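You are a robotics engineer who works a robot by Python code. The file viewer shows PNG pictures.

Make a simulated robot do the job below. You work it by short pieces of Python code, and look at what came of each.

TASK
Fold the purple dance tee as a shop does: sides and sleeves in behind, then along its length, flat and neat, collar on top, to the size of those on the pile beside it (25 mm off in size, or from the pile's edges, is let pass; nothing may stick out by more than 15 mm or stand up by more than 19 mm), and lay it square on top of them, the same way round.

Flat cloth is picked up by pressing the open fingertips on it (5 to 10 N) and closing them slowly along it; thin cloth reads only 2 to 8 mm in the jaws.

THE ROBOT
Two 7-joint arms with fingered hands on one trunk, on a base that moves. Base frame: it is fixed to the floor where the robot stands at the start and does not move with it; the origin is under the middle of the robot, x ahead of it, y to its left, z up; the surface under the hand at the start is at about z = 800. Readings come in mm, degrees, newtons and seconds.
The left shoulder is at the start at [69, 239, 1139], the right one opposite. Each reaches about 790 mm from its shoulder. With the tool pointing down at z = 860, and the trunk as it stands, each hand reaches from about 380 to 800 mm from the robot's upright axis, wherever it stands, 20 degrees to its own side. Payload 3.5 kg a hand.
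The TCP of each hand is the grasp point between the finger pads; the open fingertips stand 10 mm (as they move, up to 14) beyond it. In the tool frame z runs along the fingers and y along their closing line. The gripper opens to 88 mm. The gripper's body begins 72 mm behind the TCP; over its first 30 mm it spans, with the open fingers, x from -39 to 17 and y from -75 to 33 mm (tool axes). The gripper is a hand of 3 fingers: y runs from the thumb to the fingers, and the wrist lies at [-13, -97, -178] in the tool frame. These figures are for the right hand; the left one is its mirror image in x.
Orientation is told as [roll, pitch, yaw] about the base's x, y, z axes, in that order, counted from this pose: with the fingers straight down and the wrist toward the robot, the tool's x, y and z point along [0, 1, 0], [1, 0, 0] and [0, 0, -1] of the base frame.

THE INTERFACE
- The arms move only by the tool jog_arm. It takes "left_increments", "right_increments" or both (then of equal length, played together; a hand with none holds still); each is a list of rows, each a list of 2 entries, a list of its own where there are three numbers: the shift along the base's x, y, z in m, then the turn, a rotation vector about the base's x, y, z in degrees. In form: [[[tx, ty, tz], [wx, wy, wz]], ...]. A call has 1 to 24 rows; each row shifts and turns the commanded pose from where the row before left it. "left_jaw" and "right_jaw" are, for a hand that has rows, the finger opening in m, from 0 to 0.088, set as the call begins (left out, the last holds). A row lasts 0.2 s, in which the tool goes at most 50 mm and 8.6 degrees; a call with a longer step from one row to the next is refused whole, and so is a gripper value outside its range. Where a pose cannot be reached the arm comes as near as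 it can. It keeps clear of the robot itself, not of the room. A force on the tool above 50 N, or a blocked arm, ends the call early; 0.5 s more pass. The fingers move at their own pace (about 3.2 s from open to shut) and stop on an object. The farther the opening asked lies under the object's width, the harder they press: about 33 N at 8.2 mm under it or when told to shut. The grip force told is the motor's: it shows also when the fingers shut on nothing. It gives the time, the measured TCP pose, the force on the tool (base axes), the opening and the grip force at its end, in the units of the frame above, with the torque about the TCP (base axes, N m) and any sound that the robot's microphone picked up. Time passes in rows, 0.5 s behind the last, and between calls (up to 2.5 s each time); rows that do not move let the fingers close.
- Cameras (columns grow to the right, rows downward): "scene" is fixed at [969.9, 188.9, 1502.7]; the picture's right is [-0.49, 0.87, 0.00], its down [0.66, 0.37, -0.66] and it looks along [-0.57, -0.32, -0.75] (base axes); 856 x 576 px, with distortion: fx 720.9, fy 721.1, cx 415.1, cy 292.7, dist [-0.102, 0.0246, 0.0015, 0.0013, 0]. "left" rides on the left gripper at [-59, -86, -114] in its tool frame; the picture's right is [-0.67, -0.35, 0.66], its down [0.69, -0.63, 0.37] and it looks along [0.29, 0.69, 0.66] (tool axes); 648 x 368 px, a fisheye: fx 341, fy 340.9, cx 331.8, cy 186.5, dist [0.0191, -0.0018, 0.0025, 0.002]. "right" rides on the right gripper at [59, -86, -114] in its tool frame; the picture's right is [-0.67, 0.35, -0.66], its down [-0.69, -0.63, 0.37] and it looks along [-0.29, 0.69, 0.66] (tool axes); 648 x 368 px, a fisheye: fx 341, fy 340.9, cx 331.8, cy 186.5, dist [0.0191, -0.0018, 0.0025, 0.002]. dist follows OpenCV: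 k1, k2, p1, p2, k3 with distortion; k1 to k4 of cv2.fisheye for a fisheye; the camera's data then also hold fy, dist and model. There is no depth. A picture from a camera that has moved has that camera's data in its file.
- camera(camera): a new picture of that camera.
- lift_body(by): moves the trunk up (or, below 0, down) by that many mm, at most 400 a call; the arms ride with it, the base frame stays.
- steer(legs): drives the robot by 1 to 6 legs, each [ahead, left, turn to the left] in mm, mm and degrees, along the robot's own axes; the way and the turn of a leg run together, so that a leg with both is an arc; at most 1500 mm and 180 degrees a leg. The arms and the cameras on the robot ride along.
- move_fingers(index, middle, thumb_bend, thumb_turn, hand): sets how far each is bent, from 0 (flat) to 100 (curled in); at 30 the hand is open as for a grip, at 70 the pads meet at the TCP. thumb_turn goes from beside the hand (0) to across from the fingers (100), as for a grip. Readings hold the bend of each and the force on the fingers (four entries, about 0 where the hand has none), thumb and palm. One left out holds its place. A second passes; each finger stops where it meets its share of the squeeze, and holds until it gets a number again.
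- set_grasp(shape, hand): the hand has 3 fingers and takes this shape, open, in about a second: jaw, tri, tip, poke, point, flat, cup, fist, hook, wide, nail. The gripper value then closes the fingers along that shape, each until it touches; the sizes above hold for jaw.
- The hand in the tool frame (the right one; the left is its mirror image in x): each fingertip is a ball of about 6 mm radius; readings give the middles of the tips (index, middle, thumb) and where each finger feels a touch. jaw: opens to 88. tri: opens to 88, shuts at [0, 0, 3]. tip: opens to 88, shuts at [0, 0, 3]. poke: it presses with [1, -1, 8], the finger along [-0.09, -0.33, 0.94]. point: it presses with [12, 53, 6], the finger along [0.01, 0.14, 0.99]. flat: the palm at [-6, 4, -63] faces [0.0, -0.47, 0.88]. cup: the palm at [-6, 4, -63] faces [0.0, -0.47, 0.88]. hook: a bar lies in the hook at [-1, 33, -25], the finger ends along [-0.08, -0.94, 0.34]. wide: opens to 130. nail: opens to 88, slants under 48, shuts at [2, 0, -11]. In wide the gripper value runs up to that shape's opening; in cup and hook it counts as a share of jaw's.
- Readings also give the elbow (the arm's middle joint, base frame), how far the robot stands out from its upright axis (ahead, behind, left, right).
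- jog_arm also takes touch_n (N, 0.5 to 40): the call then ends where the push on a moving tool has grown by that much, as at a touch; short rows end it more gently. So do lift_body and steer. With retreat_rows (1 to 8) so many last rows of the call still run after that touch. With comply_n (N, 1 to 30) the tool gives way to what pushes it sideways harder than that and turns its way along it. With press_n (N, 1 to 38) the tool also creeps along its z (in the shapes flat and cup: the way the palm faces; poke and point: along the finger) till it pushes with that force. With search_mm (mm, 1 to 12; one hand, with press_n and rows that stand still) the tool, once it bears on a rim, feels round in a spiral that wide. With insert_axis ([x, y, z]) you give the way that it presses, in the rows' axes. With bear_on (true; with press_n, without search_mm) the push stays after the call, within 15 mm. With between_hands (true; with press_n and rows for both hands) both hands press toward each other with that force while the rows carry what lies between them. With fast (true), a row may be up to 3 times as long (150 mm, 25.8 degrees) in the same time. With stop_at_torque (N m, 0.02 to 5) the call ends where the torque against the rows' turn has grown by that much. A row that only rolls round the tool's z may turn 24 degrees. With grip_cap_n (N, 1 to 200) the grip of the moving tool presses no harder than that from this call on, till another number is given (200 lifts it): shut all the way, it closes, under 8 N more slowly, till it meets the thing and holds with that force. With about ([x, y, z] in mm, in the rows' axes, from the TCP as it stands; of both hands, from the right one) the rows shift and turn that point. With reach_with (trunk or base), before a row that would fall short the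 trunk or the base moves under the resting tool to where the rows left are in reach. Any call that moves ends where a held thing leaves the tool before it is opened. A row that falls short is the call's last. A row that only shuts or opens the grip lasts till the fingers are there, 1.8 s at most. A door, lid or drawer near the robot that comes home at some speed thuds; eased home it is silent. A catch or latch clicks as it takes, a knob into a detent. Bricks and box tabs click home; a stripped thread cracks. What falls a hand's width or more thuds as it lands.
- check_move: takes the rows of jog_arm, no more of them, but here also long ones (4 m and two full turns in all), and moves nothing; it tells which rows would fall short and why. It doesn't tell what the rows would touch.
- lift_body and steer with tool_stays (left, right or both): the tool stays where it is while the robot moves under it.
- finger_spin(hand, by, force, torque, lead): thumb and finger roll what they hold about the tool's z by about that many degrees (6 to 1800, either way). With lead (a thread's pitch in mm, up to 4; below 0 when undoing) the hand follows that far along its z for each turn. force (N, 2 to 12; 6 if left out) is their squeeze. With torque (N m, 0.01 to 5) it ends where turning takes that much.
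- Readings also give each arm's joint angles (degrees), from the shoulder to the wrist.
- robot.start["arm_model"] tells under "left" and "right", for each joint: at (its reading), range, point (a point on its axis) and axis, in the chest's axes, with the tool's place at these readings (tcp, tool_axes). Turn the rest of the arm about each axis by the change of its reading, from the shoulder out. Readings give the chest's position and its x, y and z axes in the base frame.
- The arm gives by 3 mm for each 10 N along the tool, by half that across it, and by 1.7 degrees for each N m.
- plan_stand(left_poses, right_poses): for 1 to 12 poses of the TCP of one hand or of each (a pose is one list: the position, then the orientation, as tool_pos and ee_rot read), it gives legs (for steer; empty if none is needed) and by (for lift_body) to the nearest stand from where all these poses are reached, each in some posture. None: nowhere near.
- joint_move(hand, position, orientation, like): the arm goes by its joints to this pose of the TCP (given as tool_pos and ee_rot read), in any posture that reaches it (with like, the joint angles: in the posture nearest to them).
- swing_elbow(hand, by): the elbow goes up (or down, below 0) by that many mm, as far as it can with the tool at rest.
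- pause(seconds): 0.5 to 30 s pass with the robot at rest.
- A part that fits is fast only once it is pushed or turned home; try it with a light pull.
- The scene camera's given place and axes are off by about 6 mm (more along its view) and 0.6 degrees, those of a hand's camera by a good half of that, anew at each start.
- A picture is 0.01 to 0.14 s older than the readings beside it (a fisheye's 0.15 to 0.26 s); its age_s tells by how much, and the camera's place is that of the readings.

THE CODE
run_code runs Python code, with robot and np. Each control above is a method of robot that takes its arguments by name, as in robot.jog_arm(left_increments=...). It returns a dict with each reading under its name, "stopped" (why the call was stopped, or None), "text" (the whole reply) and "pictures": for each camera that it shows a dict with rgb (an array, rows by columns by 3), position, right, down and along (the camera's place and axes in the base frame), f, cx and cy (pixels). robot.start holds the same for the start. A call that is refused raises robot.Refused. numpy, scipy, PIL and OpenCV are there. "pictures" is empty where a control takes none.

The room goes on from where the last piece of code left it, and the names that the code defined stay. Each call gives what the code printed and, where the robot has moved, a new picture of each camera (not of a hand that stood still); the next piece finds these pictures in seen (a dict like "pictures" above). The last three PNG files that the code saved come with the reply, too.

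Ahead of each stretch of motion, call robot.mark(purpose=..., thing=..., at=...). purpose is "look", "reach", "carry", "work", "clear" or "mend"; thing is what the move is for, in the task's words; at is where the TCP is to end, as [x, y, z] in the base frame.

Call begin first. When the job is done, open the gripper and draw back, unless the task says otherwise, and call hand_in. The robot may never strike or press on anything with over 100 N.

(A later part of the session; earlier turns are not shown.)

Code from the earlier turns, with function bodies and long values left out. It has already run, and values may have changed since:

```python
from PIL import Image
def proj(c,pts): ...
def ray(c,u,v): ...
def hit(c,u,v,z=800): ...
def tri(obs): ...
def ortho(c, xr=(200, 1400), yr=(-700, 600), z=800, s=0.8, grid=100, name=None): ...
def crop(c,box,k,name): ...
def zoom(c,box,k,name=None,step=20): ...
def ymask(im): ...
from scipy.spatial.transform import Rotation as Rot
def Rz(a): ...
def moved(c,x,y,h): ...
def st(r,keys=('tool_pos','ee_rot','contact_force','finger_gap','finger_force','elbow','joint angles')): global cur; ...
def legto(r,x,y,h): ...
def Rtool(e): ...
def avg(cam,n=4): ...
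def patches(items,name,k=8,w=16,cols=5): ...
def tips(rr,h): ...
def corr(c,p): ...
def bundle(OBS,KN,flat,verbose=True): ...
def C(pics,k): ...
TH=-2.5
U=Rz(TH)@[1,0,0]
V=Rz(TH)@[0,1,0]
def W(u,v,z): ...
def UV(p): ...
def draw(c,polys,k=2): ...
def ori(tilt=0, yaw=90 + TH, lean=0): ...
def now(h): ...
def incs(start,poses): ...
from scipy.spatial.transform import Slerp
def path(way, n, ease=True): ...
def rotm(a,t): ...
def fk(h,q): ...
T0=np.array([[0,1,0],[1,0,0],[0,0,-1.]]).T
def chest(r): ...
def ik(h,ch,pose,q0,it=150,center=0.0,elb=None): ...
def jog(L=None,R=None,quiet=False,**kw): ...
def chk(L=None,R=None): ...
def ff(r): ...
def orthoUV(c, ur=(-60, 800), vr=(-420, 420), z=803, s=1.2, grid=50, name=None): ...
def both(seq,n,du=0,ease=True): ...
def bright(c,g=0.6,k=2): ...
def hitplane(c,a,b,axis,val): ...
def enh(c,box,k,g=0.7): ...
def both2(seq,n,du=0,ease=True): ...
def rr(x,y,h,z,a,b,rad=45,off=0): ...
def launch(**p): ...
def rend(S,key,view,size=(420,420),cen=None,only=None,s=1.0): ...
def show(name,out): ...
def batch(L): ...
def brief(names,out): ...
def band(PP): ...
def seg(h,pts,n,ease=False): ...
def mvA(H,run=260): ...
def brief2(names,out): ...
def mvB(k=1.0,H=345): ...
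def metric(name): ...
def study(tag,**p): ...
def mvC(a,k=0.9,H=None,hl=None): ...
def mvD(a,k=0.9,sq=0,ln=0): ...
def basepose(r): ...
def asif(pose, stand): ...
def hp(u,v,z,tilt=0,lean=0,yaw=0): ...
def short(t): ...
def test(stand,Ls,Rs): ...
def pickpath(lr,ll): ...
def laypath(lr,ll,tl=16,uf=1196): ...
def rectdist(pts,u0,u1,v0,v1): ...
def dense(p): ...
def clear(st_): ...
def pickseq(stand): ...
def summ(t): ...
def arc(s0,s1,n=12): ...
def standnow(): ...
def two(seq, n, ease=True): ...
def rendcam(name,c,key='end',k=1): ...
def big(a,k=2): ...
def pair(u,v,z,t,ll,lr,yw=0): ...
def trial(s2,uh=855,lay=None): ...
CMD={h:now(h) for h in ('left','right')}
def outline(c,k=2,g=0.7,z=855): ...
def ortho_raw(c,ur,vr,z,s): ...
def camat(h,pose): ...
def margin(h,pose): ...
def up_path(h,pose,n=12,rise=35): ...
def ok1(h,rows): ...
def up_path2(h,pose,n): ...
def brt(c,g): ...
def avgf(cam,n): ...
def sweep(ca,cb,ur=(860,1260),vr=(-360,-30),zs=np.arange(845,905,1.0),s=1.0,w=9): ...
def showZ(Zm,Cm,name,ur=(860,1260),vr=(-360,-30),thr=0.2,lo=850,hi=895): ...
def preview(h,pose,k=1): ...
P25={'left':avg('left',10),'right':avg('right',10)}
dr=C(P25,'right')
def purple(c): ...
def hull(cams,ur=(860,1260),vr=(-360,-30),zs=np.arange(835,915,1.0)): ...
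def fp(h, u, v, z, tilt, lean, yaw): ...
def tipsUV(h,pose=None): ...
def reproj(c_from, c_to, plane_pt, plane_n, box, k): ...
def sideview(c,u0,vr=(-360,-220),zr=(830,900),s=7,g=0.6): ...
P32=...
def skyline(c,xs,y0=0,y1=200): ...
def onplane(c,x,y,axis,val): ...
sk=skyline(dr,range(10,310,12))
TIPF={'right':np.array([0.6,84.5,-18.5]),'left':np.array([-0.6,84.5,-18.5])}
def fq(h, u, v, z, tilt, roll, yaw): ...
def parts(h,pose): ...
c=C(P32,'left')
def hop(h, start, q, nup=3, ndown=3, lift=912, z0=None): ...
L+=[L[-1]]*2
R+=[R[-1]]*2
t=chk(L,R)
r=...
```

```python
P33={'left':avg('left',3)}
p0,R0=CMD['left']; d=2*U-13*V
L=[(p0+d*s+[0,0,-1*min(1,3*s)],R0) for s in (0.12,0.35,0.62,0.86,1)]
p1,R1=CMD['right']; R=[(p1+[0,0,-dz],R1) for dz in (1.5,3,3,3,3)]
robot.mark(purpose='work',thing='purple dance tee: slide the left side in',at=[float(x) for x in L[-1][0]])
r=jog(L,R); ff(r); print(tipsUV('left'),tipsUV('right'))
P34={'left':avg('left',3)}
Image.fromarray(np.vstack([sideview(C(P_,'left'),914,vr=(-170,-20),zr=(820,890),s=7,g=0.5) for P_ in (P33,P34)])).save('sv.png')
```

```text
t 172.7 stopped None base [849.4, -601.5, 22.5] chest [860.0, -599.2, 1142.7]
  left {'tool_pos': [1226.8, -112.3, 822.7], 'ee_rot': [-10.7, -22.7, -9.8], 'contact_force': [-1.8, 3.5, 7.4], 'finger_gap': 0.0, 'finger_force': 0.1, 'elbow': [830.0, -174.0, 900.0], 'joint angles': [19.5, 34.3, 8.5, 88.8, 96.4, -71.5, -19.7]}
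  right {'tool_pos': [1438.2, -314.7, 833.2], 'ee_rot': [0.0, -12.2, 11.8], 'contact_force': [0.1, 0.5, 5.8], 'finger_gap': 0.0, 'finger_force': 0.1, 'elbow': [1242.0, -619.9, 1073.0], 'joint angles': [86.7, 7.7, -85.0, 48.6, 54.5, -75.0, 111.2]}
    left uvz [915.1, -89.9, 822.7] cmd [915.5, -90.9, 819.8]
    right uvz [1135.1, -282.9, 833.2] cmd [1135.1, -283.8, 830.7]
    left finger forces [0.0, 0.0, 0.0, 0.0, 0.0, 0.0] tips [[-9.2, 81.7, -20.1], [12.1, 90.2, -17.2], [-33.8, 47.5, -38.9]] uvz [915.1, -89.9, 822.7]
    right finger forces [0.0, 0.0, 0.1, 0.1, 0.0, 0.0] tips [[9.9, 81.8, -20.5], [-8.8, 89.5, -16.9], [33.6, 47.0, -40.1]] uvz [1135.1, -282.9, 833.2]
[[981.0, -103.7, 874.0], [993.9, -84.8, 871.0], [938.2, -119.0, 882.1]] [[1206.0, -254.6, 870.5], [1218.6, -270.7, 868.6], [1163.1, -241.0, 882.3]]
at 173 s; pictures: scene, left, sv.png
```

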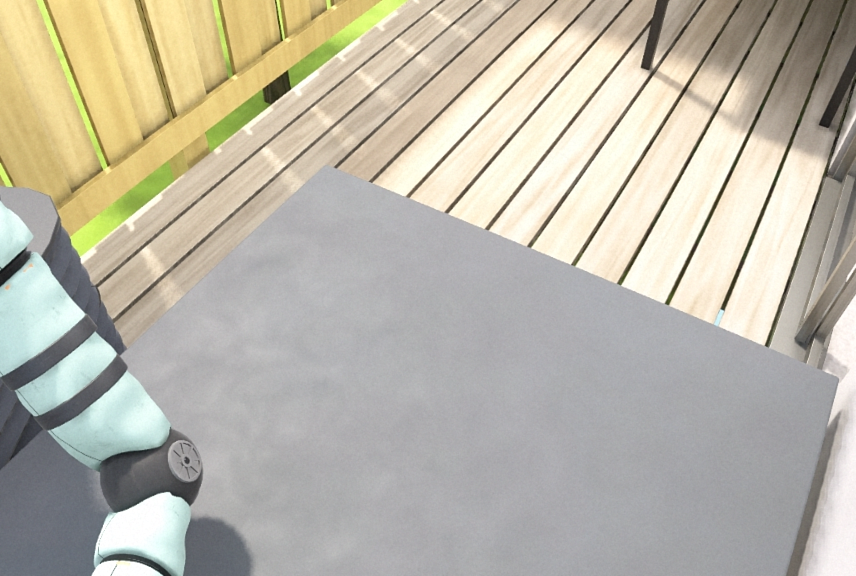

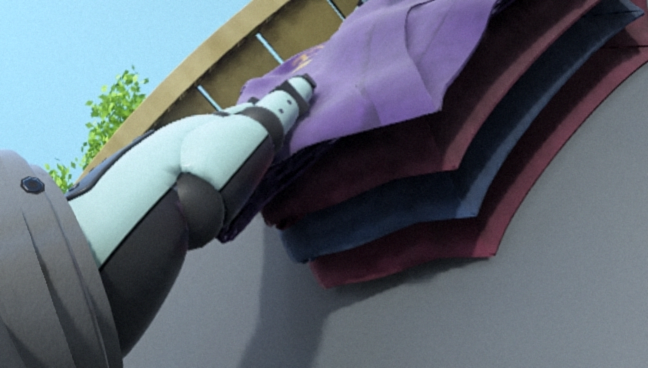

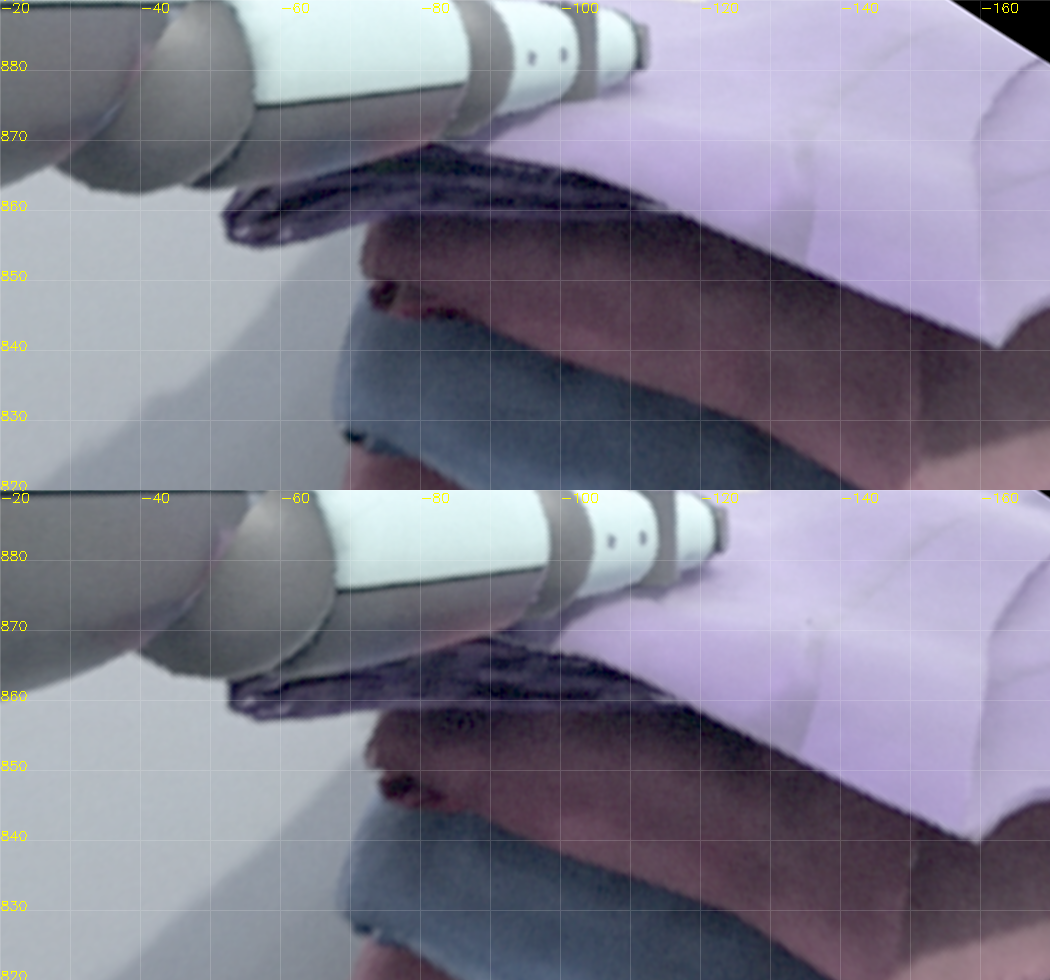

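```python
Image.fromarray(np.vstack([enh(P_['left'],(200,0,560,250),4,0.55) for P_ in (P33,P34)])).resize((1296,1800)).save('l0.png')
a,b=C(P33,'left'),C(P34,'left'); print(UV(a['position']),UV(b['position']))
print('collar tip',UV(hit(a,460,85,860)),UV(hit(b,441,111,860)))
```

```text
[784.5 -96.4 899. ] [ 785.2 -108.8  898.9]
collar tip [ 871.2 -141.   860. ] [ 869.1 -141.6  860. ]
at 173 s; pictures: l0.png
```

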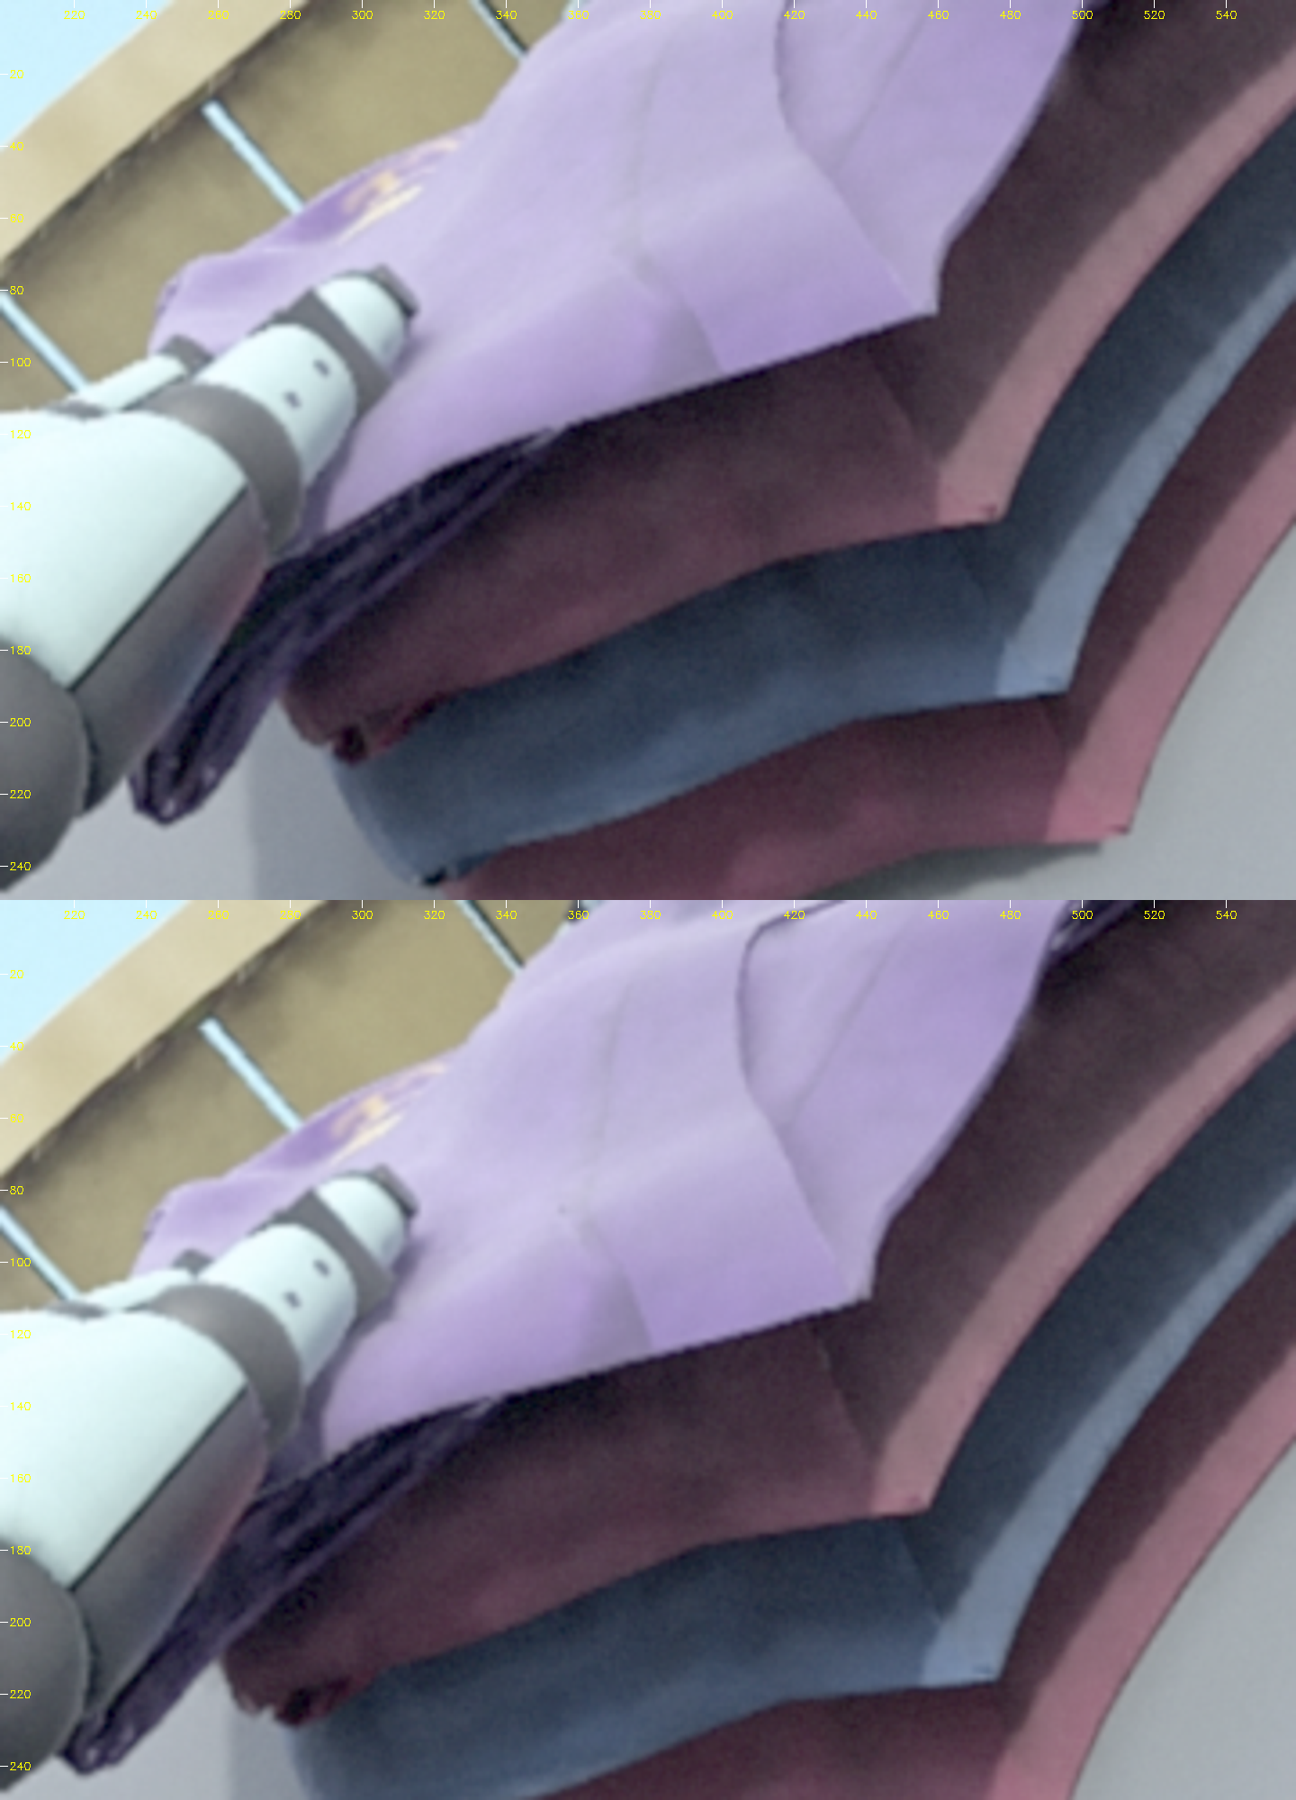

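```python
def pats(h,qs,nups,hold=2,lift=910):
    rows=[]; s=CMD[h]
    for q,n in zip(qs,nups):
        rr_=hop(h,s,q,n,3,lift); rr_+=[rr_[-1]]*hold; rows+=rr_; s=rr_[-1]
    return rows
def maxstep(h,rows):
    I=incs(CMD[h],rows); return round(max(np.linalg.norm(i[0]) for i in I)*1000,1),round(max(np.linalg.norm(i[1]) for i in I),1)
qL=[(1062,-88,867,22,-12,-6),(1137,-92,867,20,-14,0)]
qR=[(1212,-232,865,11,0,14),(1224,-305,866,25,3,35)]
L=pats('left',qL,(4,5)); R=pats('right',qR,(4,5))
print(maxstep('left',L),maxstep('right',R),len(L))
for q in qL: print(parts('left',fq('left',*q)))
for q in qR: print(parts('right',fq('right',*q)))
print([parts('right',p)['cam'] for p in R[9:]])
t=chk(L,R)
```

```text
(np.float64(30.0), np.float64(2.0)) (np.float64(30.6), np.float64(6.0)) 19
{'idx': [1056, -96, 869], 'mid': [1068, -80, 865], 'thumb': [1016, -115, 880], 'palm': [972, -70, 876], 'cam': [864, -119, 903], 'wrist': [838, -34, 942]}
{'idx': [1132, -101, 870], 'mid': [1142, -83, 864], 'thumb': [1094, -123, 882], 'palm': [1046, -82, 879], 'cam': [944, -141, 912], 'wrist': [912, -58, 949]}
{'idx': [1205, -224, 866], 'mid': [1219, -240, 864], 'thumb': [1164, -210, 879], 'palm': [1129, -260, 893], 'cam': [1018, -220, 926], 'wrist': [1013, -296, 987]}
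{'idx': [1215, -300, 866], 'mid': [1233, -310, 866], 'thumb': [1170, -302, 871], 'palm': [1153, -363, 872], 'cam': [1031, -370, 884], 'wrist': [1044, -452, 933]}
[[1017, -229, 953], [1017, -245, 959], [1017, -274, 953], [1021, -310, 944], [1028, -353, 931], [1031, -370, 912], [1031, -370, 893], [1031, -370, 884], [1031, -370, 884], [1031, -370, 884]]
every row is in reach
left fingertips at the last pose, as now bent (base frame): [[1445.0, -133.0, 869.0], [1455.0, -114.0, 863.0], [1407.0, -154.0, 880.0]]
right fingertips at the last pose, as now bent (base frame): [[1518.0, -335.0, 866.0], [1536.0, -346.0, 865.0], [1472.0, -336.0, 870.0]]
at 173 s; pictures: scene
```

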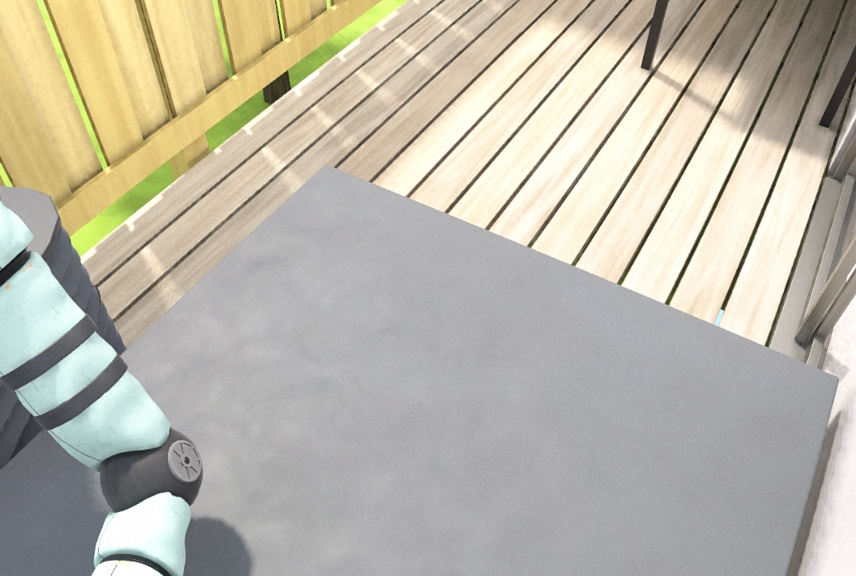

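```python
qL=[(1062,-88,867,22,-12,-6),(1137,-92,867,19,-14,0)]
qR=[(1212,-232,865,11,0,14),(1220,-302,865,24,3,41)]
L=pats('left',qL,(4,5)); R=pats('right',qR,(4,5)); print(maxstep('left',L),maxstep('right',R),parts('right',R[-1]))
t=chk(L,R)
if 'every row' in t:
    robot.mark(purpose='work',thing='purple dance tee: pat the folds flat',at=[float(x) for x in L[-1][0]])
    r=jog(L,R); ff(r); print(tipsUV('left'),tipsUV('right'))
```

```text
(np.float64(30.0), np.float64(2.0)) (np.float64(31.1), np.float64(7.0)) {'idx': [1210, -298, 866], 'mid': [1230, -306, 864], 'thumb': [1166, -305, 871], 'palm': [1155, -367, 873], 'cam': [1036, -386, 886], 'wrist': [1057, -466, 936]}
every row is in reach
left fingertips at the last pose, as now bent (base frame): [[1445.0, -133.0, 869.0], [1455.0, -114.0, 863.0], [1407.0, -153.0, 881.0]]
right fingertips at the last pose, as now bent (base frame): [[1514.0, -333.0, 865.0], [1533.0, -342.0, 864.0], [1468.0, -339.0, 870.0]]
t 177.0 stopped None base [849.4, -601.5, 22.5] chest [860.7, -599.7, 1142.5]
  left {'tool_pos': [1374.7, -131.6, 824.7], 'ee_rot': [-14.7, -19.2, 2.1], 'contact_force': [-2.9, 0.3, 5.5], 'finger_gap': 0.0, 'finger_force': 0.0, 'elbow': [960.0, -190.0, 933.0], 'joint angles': [43.0, 26.0, -1.1, 64.5, 76.2, -59.9, -9.4]}
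  right {'tool_pos': [1466.4, -379.8, 816.3], 'ee_rot': [3.3, -24.6, 37.1], 'contact_force': [0.2, -0.4, 7.1], 'finger_gap': 0.0, 'finger_force': 0.1, 'elbow': [1293.0, -749.0, 1062.0], 'joint angles': [77.8, 32.3, -89.6, 74.5, 17.1, -44.9, 110.3]}
    left uvz [1063.7, -102.7, 824.7] cmd [1063.1, -102.3, 823.2]
    right uvz [1166.1, -346.7, 816.3] cmd [1166.1, -346.1, 813.8]
    left finger forces [0.0, 0.1, 0.0, 0.0, 0.1, 0.0] tips [[-9.9, 81.7, -21.5], [9.4, 92.0, -20.1], [-34.0, 46.4, -38.7]] uvz [1063.7, -102.7, 824.7]
    right finger forces [0.0, 0.1, 0.1, 0.1, 0.0, 0.1] tips [[10.4, 83.1, -23.0], [-9.7, 89.4, -16.6], [33.6, 47.9, -40.6]] uvz [1166.1, -346.7, 816.3]
[[1133.3, -101.2, 873.6], [1143.6, -82.0, 871.1], [1094.1, -123.4, 883.5]] [[1211.0, -297.8, 872.3], [1230.4, -307.3, 868.1], [1166.2, -306.1, 874.9]]
at 177 s; pictures: scene, right, left
```

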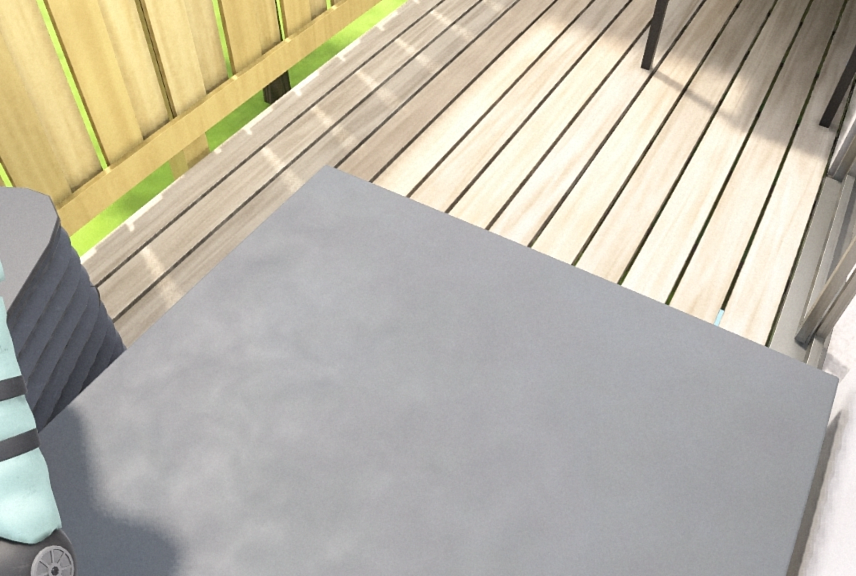

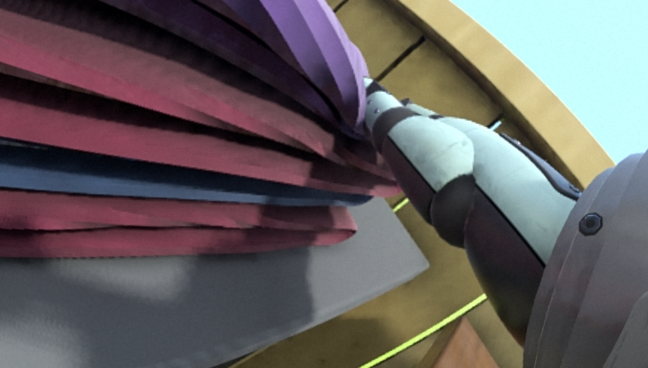

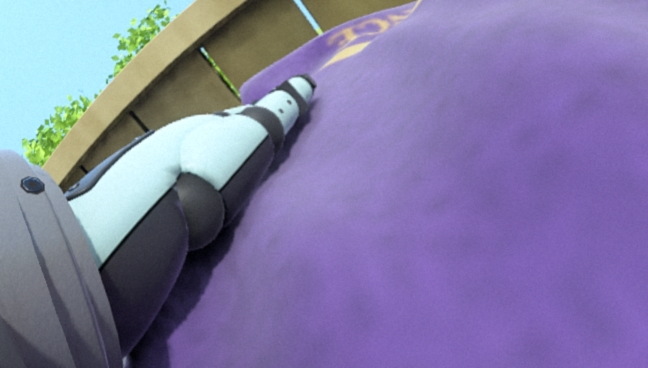

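```python
qL=[(1211,-90,865,17,-12,2),(1214,-124,865,11,0,4),(1214,-158,865,11,0,4)]
qR=[(1170,-300,866,25,2,44),(1116,-303,866,25,2,45),(1062,-306,866,25,2,46)]
L=pats('left',qL,(4,3,3),hold=2,lift=914)[:24]; R=pats('right',qR,(4,3,3),hold=2,lift=910)[:24]
print(len(L),maxstep('left',L),maxstep('right',R))
for q in qL: print(parts('left',fq('left',*q)))
for q in qR: print(parts('right',fq('right',*q)))
t=chk(L,R)
if 'every row' in t and max(maxstep('left',L)[0],maxstep('right',R)[0])<50 and max(maxstep('left',L)[1],maxstep('right',R)[1])<8.6:
    robot.mark(purpose='work',thing='purple dance tee: pat the folds flat',at=[float(x) for x in L[-1][0]])
    r=jog(L,R); ff(r); print(tipsUV('left'),tipsUV('right'))
```

```text
24 (np.float64(31.0), np.float64(8.1)) (np.float64(31.4), np.float64(1.3))
{'idx': [1206, -99, 868], 'mid': [1216, -81, 862], 'thumb': [1170, -122, 881], 'palm': [1121, -83, 882], 'cam': [1022, -145, 918], 'wrist': [990, -64, 960]}
{'idx': [1210, -134, 866], 'mid': [1218, -114, 864], 'thumb': [1176, -160, 879], 'palm': [1126, -124, 893], 'cam': [1033, -195, 926], 'wrist': [1005, -125, 987]}
{'idx': [1210, -168, 866], 'mid': [1218, -148, 864], 'thumb': [1176, -194, 879], 'palm': [1126, -158, 893], 'cam': [1033, -229, 926], 'wrist': [1005, -159, 987]}
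{'idx': [1160, -297, 866], 'mid': [1180, -303, 866], 'thumb': [1116, -306, 871], 'palm': [1109, -369, 872], 'cam': [990, -394, 882], 'wrist': [1014, -473, 933]}
{'idx': [1106, -300, 866], 'mid': [1126, -306, 866], 'thumb': [1062, -310, 871], 'palm': [1056, -373, 872], 'cam': [937, -400, 882], 'wrist': [963, -478, 933]}
{'idx': [1052, -303, 866], 'mid': [1072, -309, 866], 'thumb': [1008, -314, 871], 'palm': [1003, -377, 872], 'cam': [885, -406, 882], 'wrist': [912, -484, 933]}
every row is in reach
left fingertips at the last pose, as now bent (base frame): [[1519.0, -204.0, 865.0], [1529.0, -184.0, 865.0], [1483.0, -228.0, 876.0]]
right fingertips at the last pose, as now bent (base frame): [[1356.0, -331.0, 867.0], [1375.0, -339.0, 864.0], [1311.0, -340.0, 870.0]]
t 182.7 stopped None base [849.4, -601.5, 22.5] chest [860.7, -600.2, 1142.1]
  left {'tool_pos': [1443.7, -196.8, 832.0], 'ee_rot': [0.1, -11.7, 1.5], 'contact_force': [-2.1, 1.3, 3.9], 'finger_gap': 0.0, 'finger_force': 0.1, 'elbow': [1028.0, -224.0, 966.0], 'joint angles': [55.8, 19.2, -15.4, 58.0, 48.2, -59.1, 12.2]}
  right {'tool_pos': [1313.1, -381.5, 816.4], 'ee_rot': [2.3, -26.0, 42.3], 'contact_force': [-1.7, -0.4, 8.4], 'finger_gap': 0.0, 'finger_force': 0.0, 'elbow': [1286.0, -763.0, 1037.0], 'joint angles': [72.7, 32.7, -90.7, 103.3, 16.5, -74.6, 121.5]}
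    left uvz [1135.5, -164.8, 832.0] cmd [1134.7, -162.9, 830.7]
    right uvz [1013.1, -355.0, 816.4] cmd [1013.3, -354.6, 813.5]
    left finger forces [0.0, 0.0, 0.1, 0.0, 0.1, 0.1] tips [[-10.8, 82.0, -23.0], [9.5, 91.1, -19.5], [-34.0, 46.4, -38.7]] uvz [1135.5, -164.8, 832.0]
    right finger forces [0.1, 0.0, 0.0, 0.0, 0.0, 0.1] tips [[9.1, 81.7, -21.5], [-8.5, 91.4, -19.0], [32.2, 48.0, -40.2]] uvz [1013.1, -355.0, 816.4]
[[1211.7, -170.4, 871.1], [1219.9, -149.4, 869.6], [1175.4, -196.2, 879.2]] [[1052.6, -304.2, 871.9], [1072.1, -309.5, 873.2], [1009.2, -315.8, 874.7]]
at 183 s; pictures: scene, right, left
```

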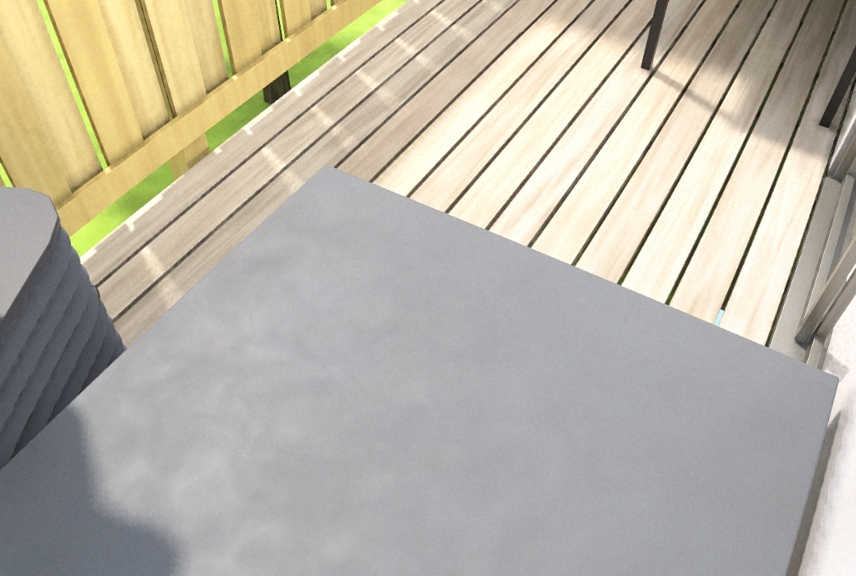

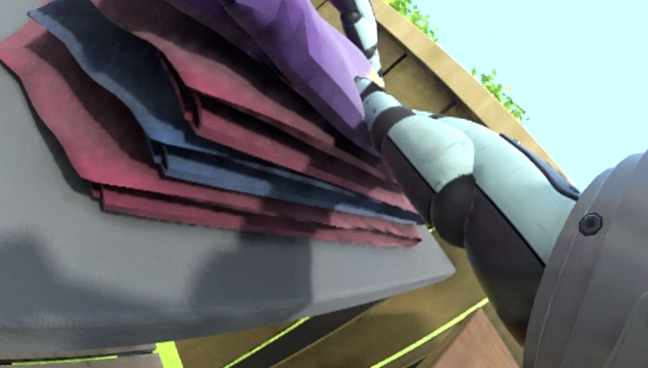

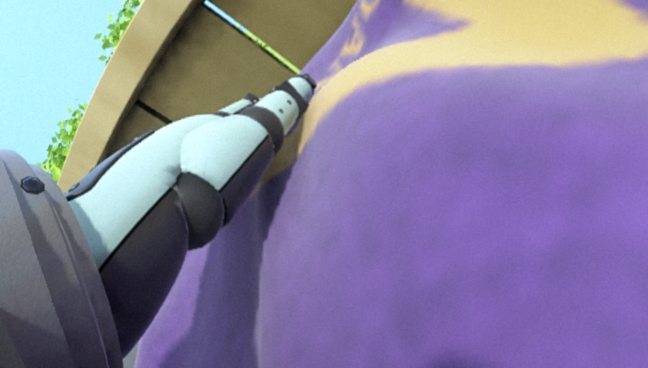

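```python
L=pats('left',[(1214,-194,865,11,0,4)],(3,),hold=2,lift=908)
pl=hp(960,20,887,24,-21,-8)
s=L[-1]
L+=path([s,(s[0]+[0,0,35]+[-3,3,0],s[1]),fq('left',1150,-130,945,13,-6,2),fq('left',1070,-30,945,20,-16,-8),pl],16)
R=pats('right',[(1009,-308,866,25,2,47),(962,-308,866,25,2,48)],(3,3),hold=2,lift=908)
pr=hp(975,-398,897,25,20,20); s=R[-1]
R+=path([s,(s[0]+[0,0,38]+[2,-3,0],s[1]),fq('right',1010,-345,940,25,10,36),pr],8)
print(len(L),len(R),maxstep('left',L),maxstep('right',R))
print([min(v[2] for v in parts('left',p).values()) for p in L]); print([parts('right',p)['cam'] for p in R[16:]])
t=chk(L,R)
if 'every row' in t and max(maxstep('left',L)[0],maxstep('right',R)[0])<50 and max(maxstep('left',L)[1],maxstep('right',R)[1])<8.6:
    robot.mark(purpose='work',thing='purple dance tee: pat the folds flat',at=[float(x) for x in R[15][0]])
    r=jog(L,R); ff(r)
    P35={'left':avg('left',8),'right':avg('right',8)}
    Image.fromarray(enh(P35['left'],(320,0,648,300),4,0.55)).save('l0.png')
    Image.fromarray(enh(P35['right'],(0,0,380,320),4,0.8)).save('r0.png')
```

```text
24 24 (np.float64(28.4), np.float64(3.0)) (np.float64(30.3), np.float64(5.4))
[889, 902, 907, 892, 873, 864, 864, 864, 877, 892, 905, 918, 931, 940, 943, 944, 944, 944, 943, 942, 941, 939, 936, 934]
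[[789, -414, 894], [790, -416, 908], [791, -416, 924], [799, -414, 943], [814, -414, 959], [826, -418, 968], [837, -423, 974], [846, -428, 976]]
every row is in reach
left fingertips at the last pose, as now bent (base frame): [[1341.0, -19.0, 940.0], [1356.0, -5.0, 935.0], [1297.0, -27.0, 949.0]]
right fingertips at the last pose, as now bent (base frame): [[1334.0, -402.0, 953.0], [1351.0, -414.0, 947.0], [1290.0, -399.0, 960.0]]
t 188.4 stopped None base [849.4, -601.5, 22.5] chest [861.6, -598.9, 1142.4]
  left {'tool_pos': [1276.6, -4.9, 886.0], 'ee_rot': [-21.0, -23.8, -10.5], 'contact_force': [0.6, -0.9, -1.7], 'finger_gap': 0.0, 'finger_force': 0.1, 'elbow': [952.0, -123.0, 1005.0], 'joint angles': [51.1, 41.1, 14.8, 38.6, 113.3, -95.4, -30.6]}
  right {'tool_pos': [1273.4, -423.2, 896.5], 'ee_rot': [19.9, -25.2, 17.6], 'contact_force': [-1.5, 0.3, -1.4], 'finger_gap': 0.0, 'finger_force': 0.0, 'elbow': [1271.0, -799.0, 1001.0], 'joint angles': [61.9, 35.3, -74.7, 124.7, 28.3, -106.5, 138.8]}
    left uvz [960.2, 19.6, 886.0] cmd [960.0, 20.0, 887.0]
    right uvz [975.2, -398.4, 896.5] cmd [975.0, -398.0, 897.0]
    left finger forces [0.1, 0.0, 0.2, 0.1, 0.0, 0.1] tips [[-10.0, 81.6, -21.3], [8.8, 89.7, -15.5], [-34.0, 46.4, -38.7]] uvz [960.2, 19.6, 886.0]
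    right finger forces [0.1, 0.0, 0.0, 0.1, 0.0, 0.0] tips [[10.0, 81.5, -20.7], [-8.6, 88.5, -17.0], [33.8, 46.8, -39.0]] uvz [975.2, -398.4, 896.5]
at 188 s; pictures: scene, right, left, l0.png, r0.png
```

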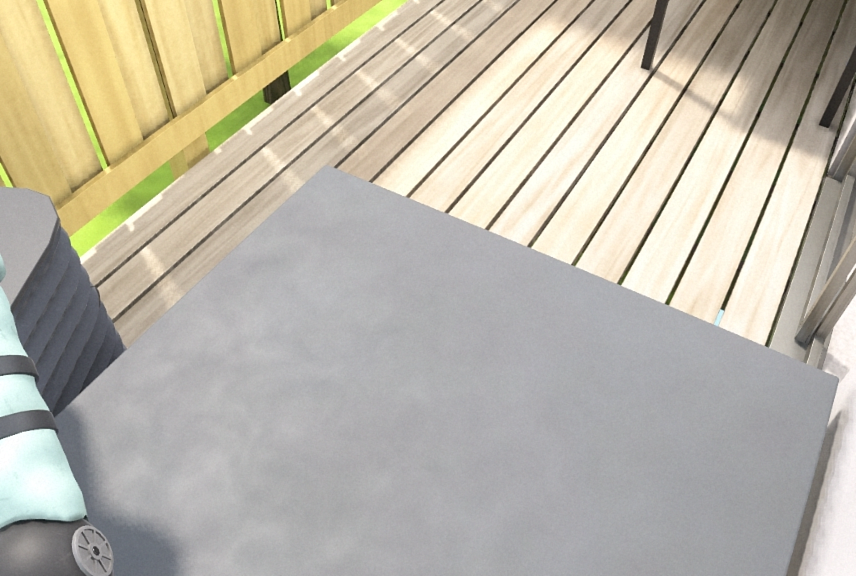

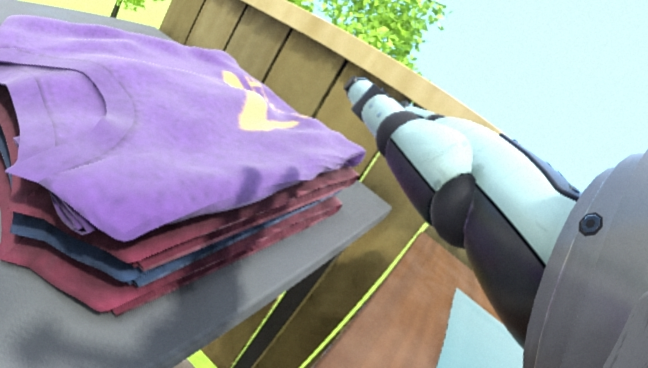

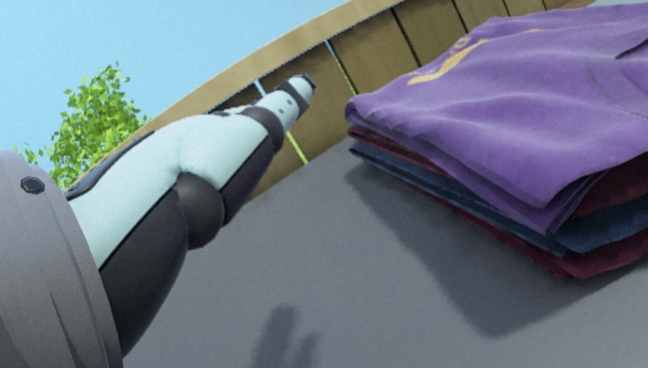

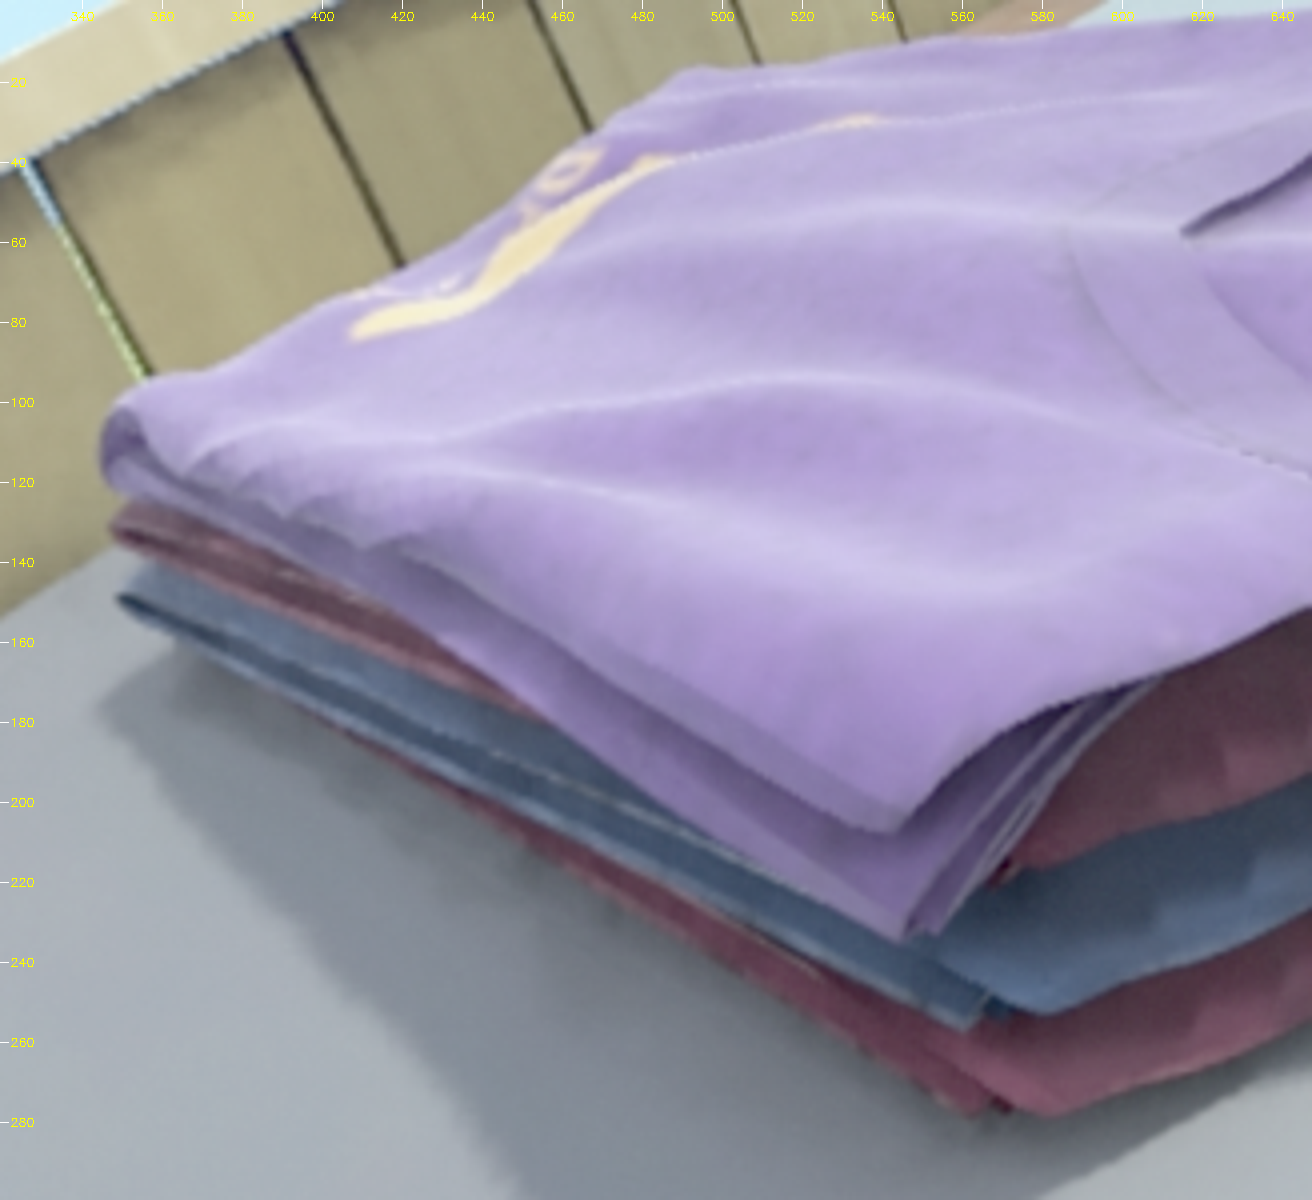

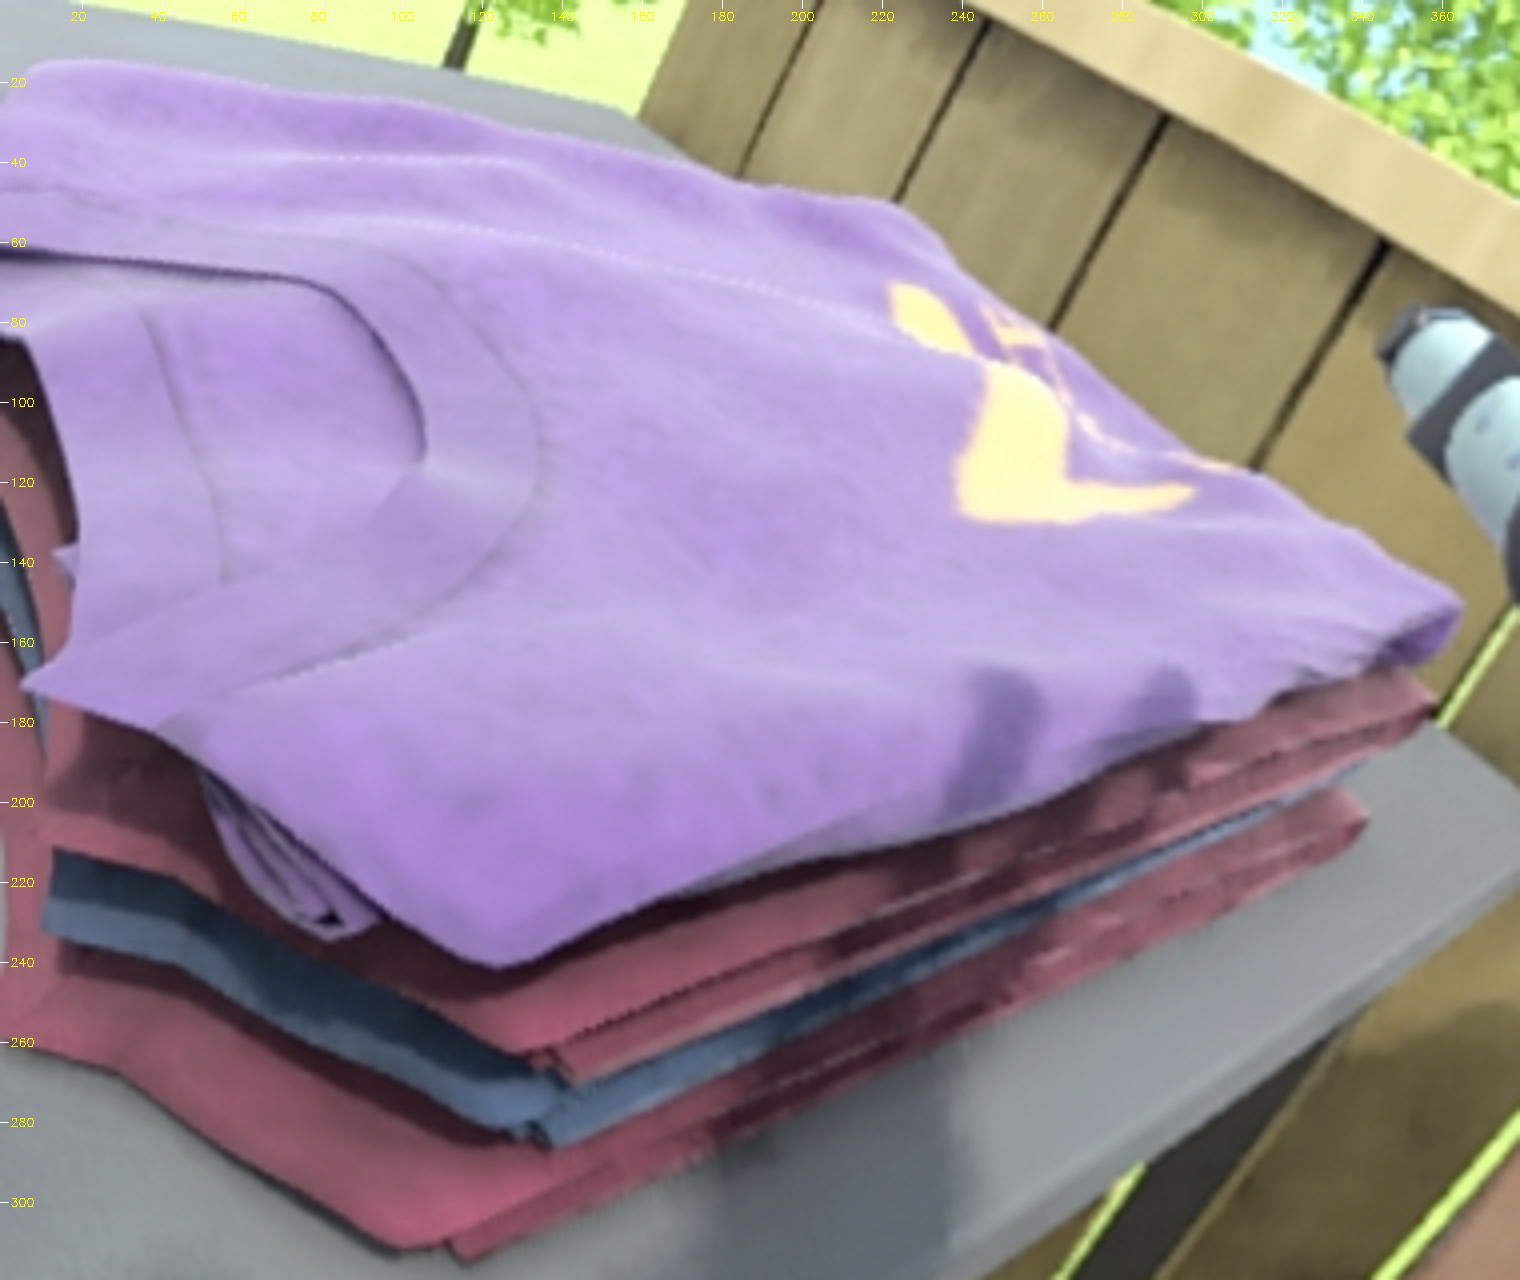

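```python
fl=C(P35,'left'); fr=C(P35,'right'); print(UV(fl['position']),UV(fr['position']))
sk=skyline(fl,range(474,648,10)); print('right roll',[onplane(fl,x,y,1,-315).round()[[0,2]].astype(int).tolist() for x,y in sk])
sk=skyline(fl,range(348,490,8)); print('far(L cam)',[onplane(fl,x,y,0,1198).round()[[1,2]].astype(int).tolist() for x,y in sk])
sk=skyline(fr,range(10,235,12)); print('left roll',[onplane(fr,x,y,1,-82).round()[[0,2]].astype(int).tolist() for x,y in sk])
sk=skyline(fr,range(222,366,10)); print('far(R cam)',[onplane(fr,x,y,0,1198).round()[[1,2]].astype(int).tolist() for x,y in sk])
Fe={'long end':[(fl,408,82),(fr,223,72)],'short end':[(fl,484,39),(fr,297,122)],'R ear':[(fl,492,17),(fr,362,151)],'L ear':[(fl,352,97),(fr,221,50)],'neck':[(fl,615,57),(fr,90,76)]}
for k,o in Fe.items():
    p,res=tri(o); print(k,UV(p),res)
for nm,c,px in [('R shoulder',fr,(124,241)),('R edge',fr,(170,224)),('R edge',fr,(230,209)),('R edge',fr,(280,190)),('R edge',fr,(310,180)),('R ear',fr,(364,154)),('hem R',fr,(84,234)),('R tip',fr,(5,171)),('pink',fr,(130,262)),('bit',fr,(13,137))]:
    print(nm,[UV(hit(c,*px,z)).round().tolist() for z in (850,856,862,868,874)])
for nm,c,px in [('L shoulder',fl,(542,207)),('L hem',fl,(546,234)),('L top edge',fl,(480,174)),('L hem edge',fl,(480,197)),('L hem edge',fl,(440,164)),('pink near L',fl,(568,219))]:
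    print(nm,[UV(hit(c,*px,z)).round().tolist() for z in (850,856,862,868,874)])
```

```text
[830.   24.5 963.7] [ 844.  -433.3  970.1]
right roll [[1230, 882], [1205, 887], [1181, 893], [1163, 890], [1145, 889], [1128, 888], [1111, 889], [1095, 889], [1080, 890], [1066, 889], [1053, 887], [1040, 888], [1026, 889], [1014, 889], [1003, 888], [991, 888], [980, 888], [969, 888]]
far(L cam) [[-80, 888], [-92, 889], [-102, 886], [-111, 883], [-122, 881], [-135, 882], [-146, 881], [-159, 881], [-169, 878], [-183, 880], [-196, 878], [-209, 878], [-225, 879], [-241, 882], [-252, 874], [-274, 887], [-292, 889], [-309, 888]]
left roll [[908, 884], [919, 886], [932, 887], [944, 887], [957, 888], [970, 887], [984, 888], [997, 889], [1012, 889], [1027, 888], [1044, 888], [1060, 888], [1077, 888], [1096, 888], [1116, 886], [1137, 885], [1157, 887], [1179, 889], [1204, 889]]
far(R cam) [[-78, 889], [-103, 889], [-129, 883], [-190, 823], [-170, 884], [-190, 882], [-209, 880], [-228, 879], [-246, 877], [-258, 884], [-273, 885], [-288, 885], [-301, 888], [-316, 888], [-298, 937]]
long end [1157.  -138.5  878.1] [2. 2.]
short end [1160.8 -263.6  878. ] [0.7 0.7]
R ear [1201.8 -330.9  886.8] [1.7 1.7]
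L ear [1190.3  -84.4  890.5] [0.2 0.2]
neck [ 955.  -201.1  876.1] [0.9 0.9]
R shoulder [[925.0, -335.0, 850.0], [921.0, -340.0, 856.0], [917.0, -345.0, 862.0], [913.0, -350.0, 868.0], [909.0, -355.0, 874.0]]
R edge [[957.0, -332.0, 850.0], [951.0, -338.0, 856.0], [945.0, -343.0, 862.0], [940.0, -348.0, 868.0], [934.0, -353.0, 874.0]]
R edge [[1006.0, -333.0, 850.0], [998.0, -338.0, 856.0], [990.0, -343.0, 862.0], [982.0, -348.0, 868.0], [973.0, -353.0, 874.0]]
R edge [[1071.0, -328.0, 850.0], [1060.0, -333.0, 856.0], [1049.0, -338.0, 862.0], [1037.0, -344.0, 868.0], [1026.0, -349.0, 874.0]]
R edge [[1127.0, -324.0, 850.0], [1113.0, -330.0, 856.0], [1099.0, -335.0, 862.0], [1084.0, -341.0, 868.0], [1070.0, -346.0, 874.0]]
R ear [[1341.0, -296.0, 850.0], [1316.0, -303.0, 856.0], [1291.0, -310.0, 862.0], [1266.0, -317.0, 868.0], [1242.0, -324.0, 874.0]]
hem R [[908.0, -325.0, 850.0], [905.0, -330.0, 856.0], [902.0, -336.0, 862.0], [898.0, -341.0, 868.0], [895.0, -346.0, 874.0]]
R tip [[882.0, -270.0, 850.0], [880.0, -278.0, 856.0], [878.0, -286.0, 862.0], [876.0, -294.0, 868.0], [875.0, -302.0, 874.0]]
pink [[921.0, -348.0, 850.0], [917.0, -352.0, 856.0], [913.0, -356.0, 862.0], [909.0, -361.0, 868.0], [906.0, -365.0, 874.0]]
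bit [[894.0, -237.0, 850.0], [891.0, -247.0, 856.0], [889.0, -256.0, 862.0], [886.0, -266.0, 868.0], [884.0, -276.0, 874.0]]
L shoulder [[933.0, -69.0, 850.0], [928.0, -64.0, 856.0], [922.0, -59.0, 862.0], [917.0, -55.0, 868.0], [911.0, -50.0, 874.0]]
L hem [[919.0, -56.0, 850.0], [914.0, -52.0, 856.0], [910.0, -47.0, 862.0], [905.0, -43.0, 868.0], [900.0, -39.0, 874.0]]
L top edge [[988.0, -75.0, 850.0], [980.0, -69.0, 856.0], [972.0, -64.0, 862.0], [963.0, -59.0, 868.0], [955.0, -54.0, 874.0]]
L hem edge [[971.0, -59.0, 850.0], [963.0, -54.0, 856.0], [956.0, -50.0, 862.0], [948.0, -46.0, 868.0], [941.0, -41.0, 874.0]]
L hem edge [[1028.0, -70.0, 850.0], [1018.0, -66.0, 856.0], [1007.0, -60.0, 862.0], [997.0, -55.0, 868.0], [986.0, -50.0, 874.0]]
pink near L [[916.0, -69.0, 850.0], [911.0, -64.0, 856.0], [907.0, -59.0, 862.0], [902.0, -54.0, 868.0], [898.0, -49.0, 874.0]]
at 188 s; pictures: none, as the robot has not moved
```

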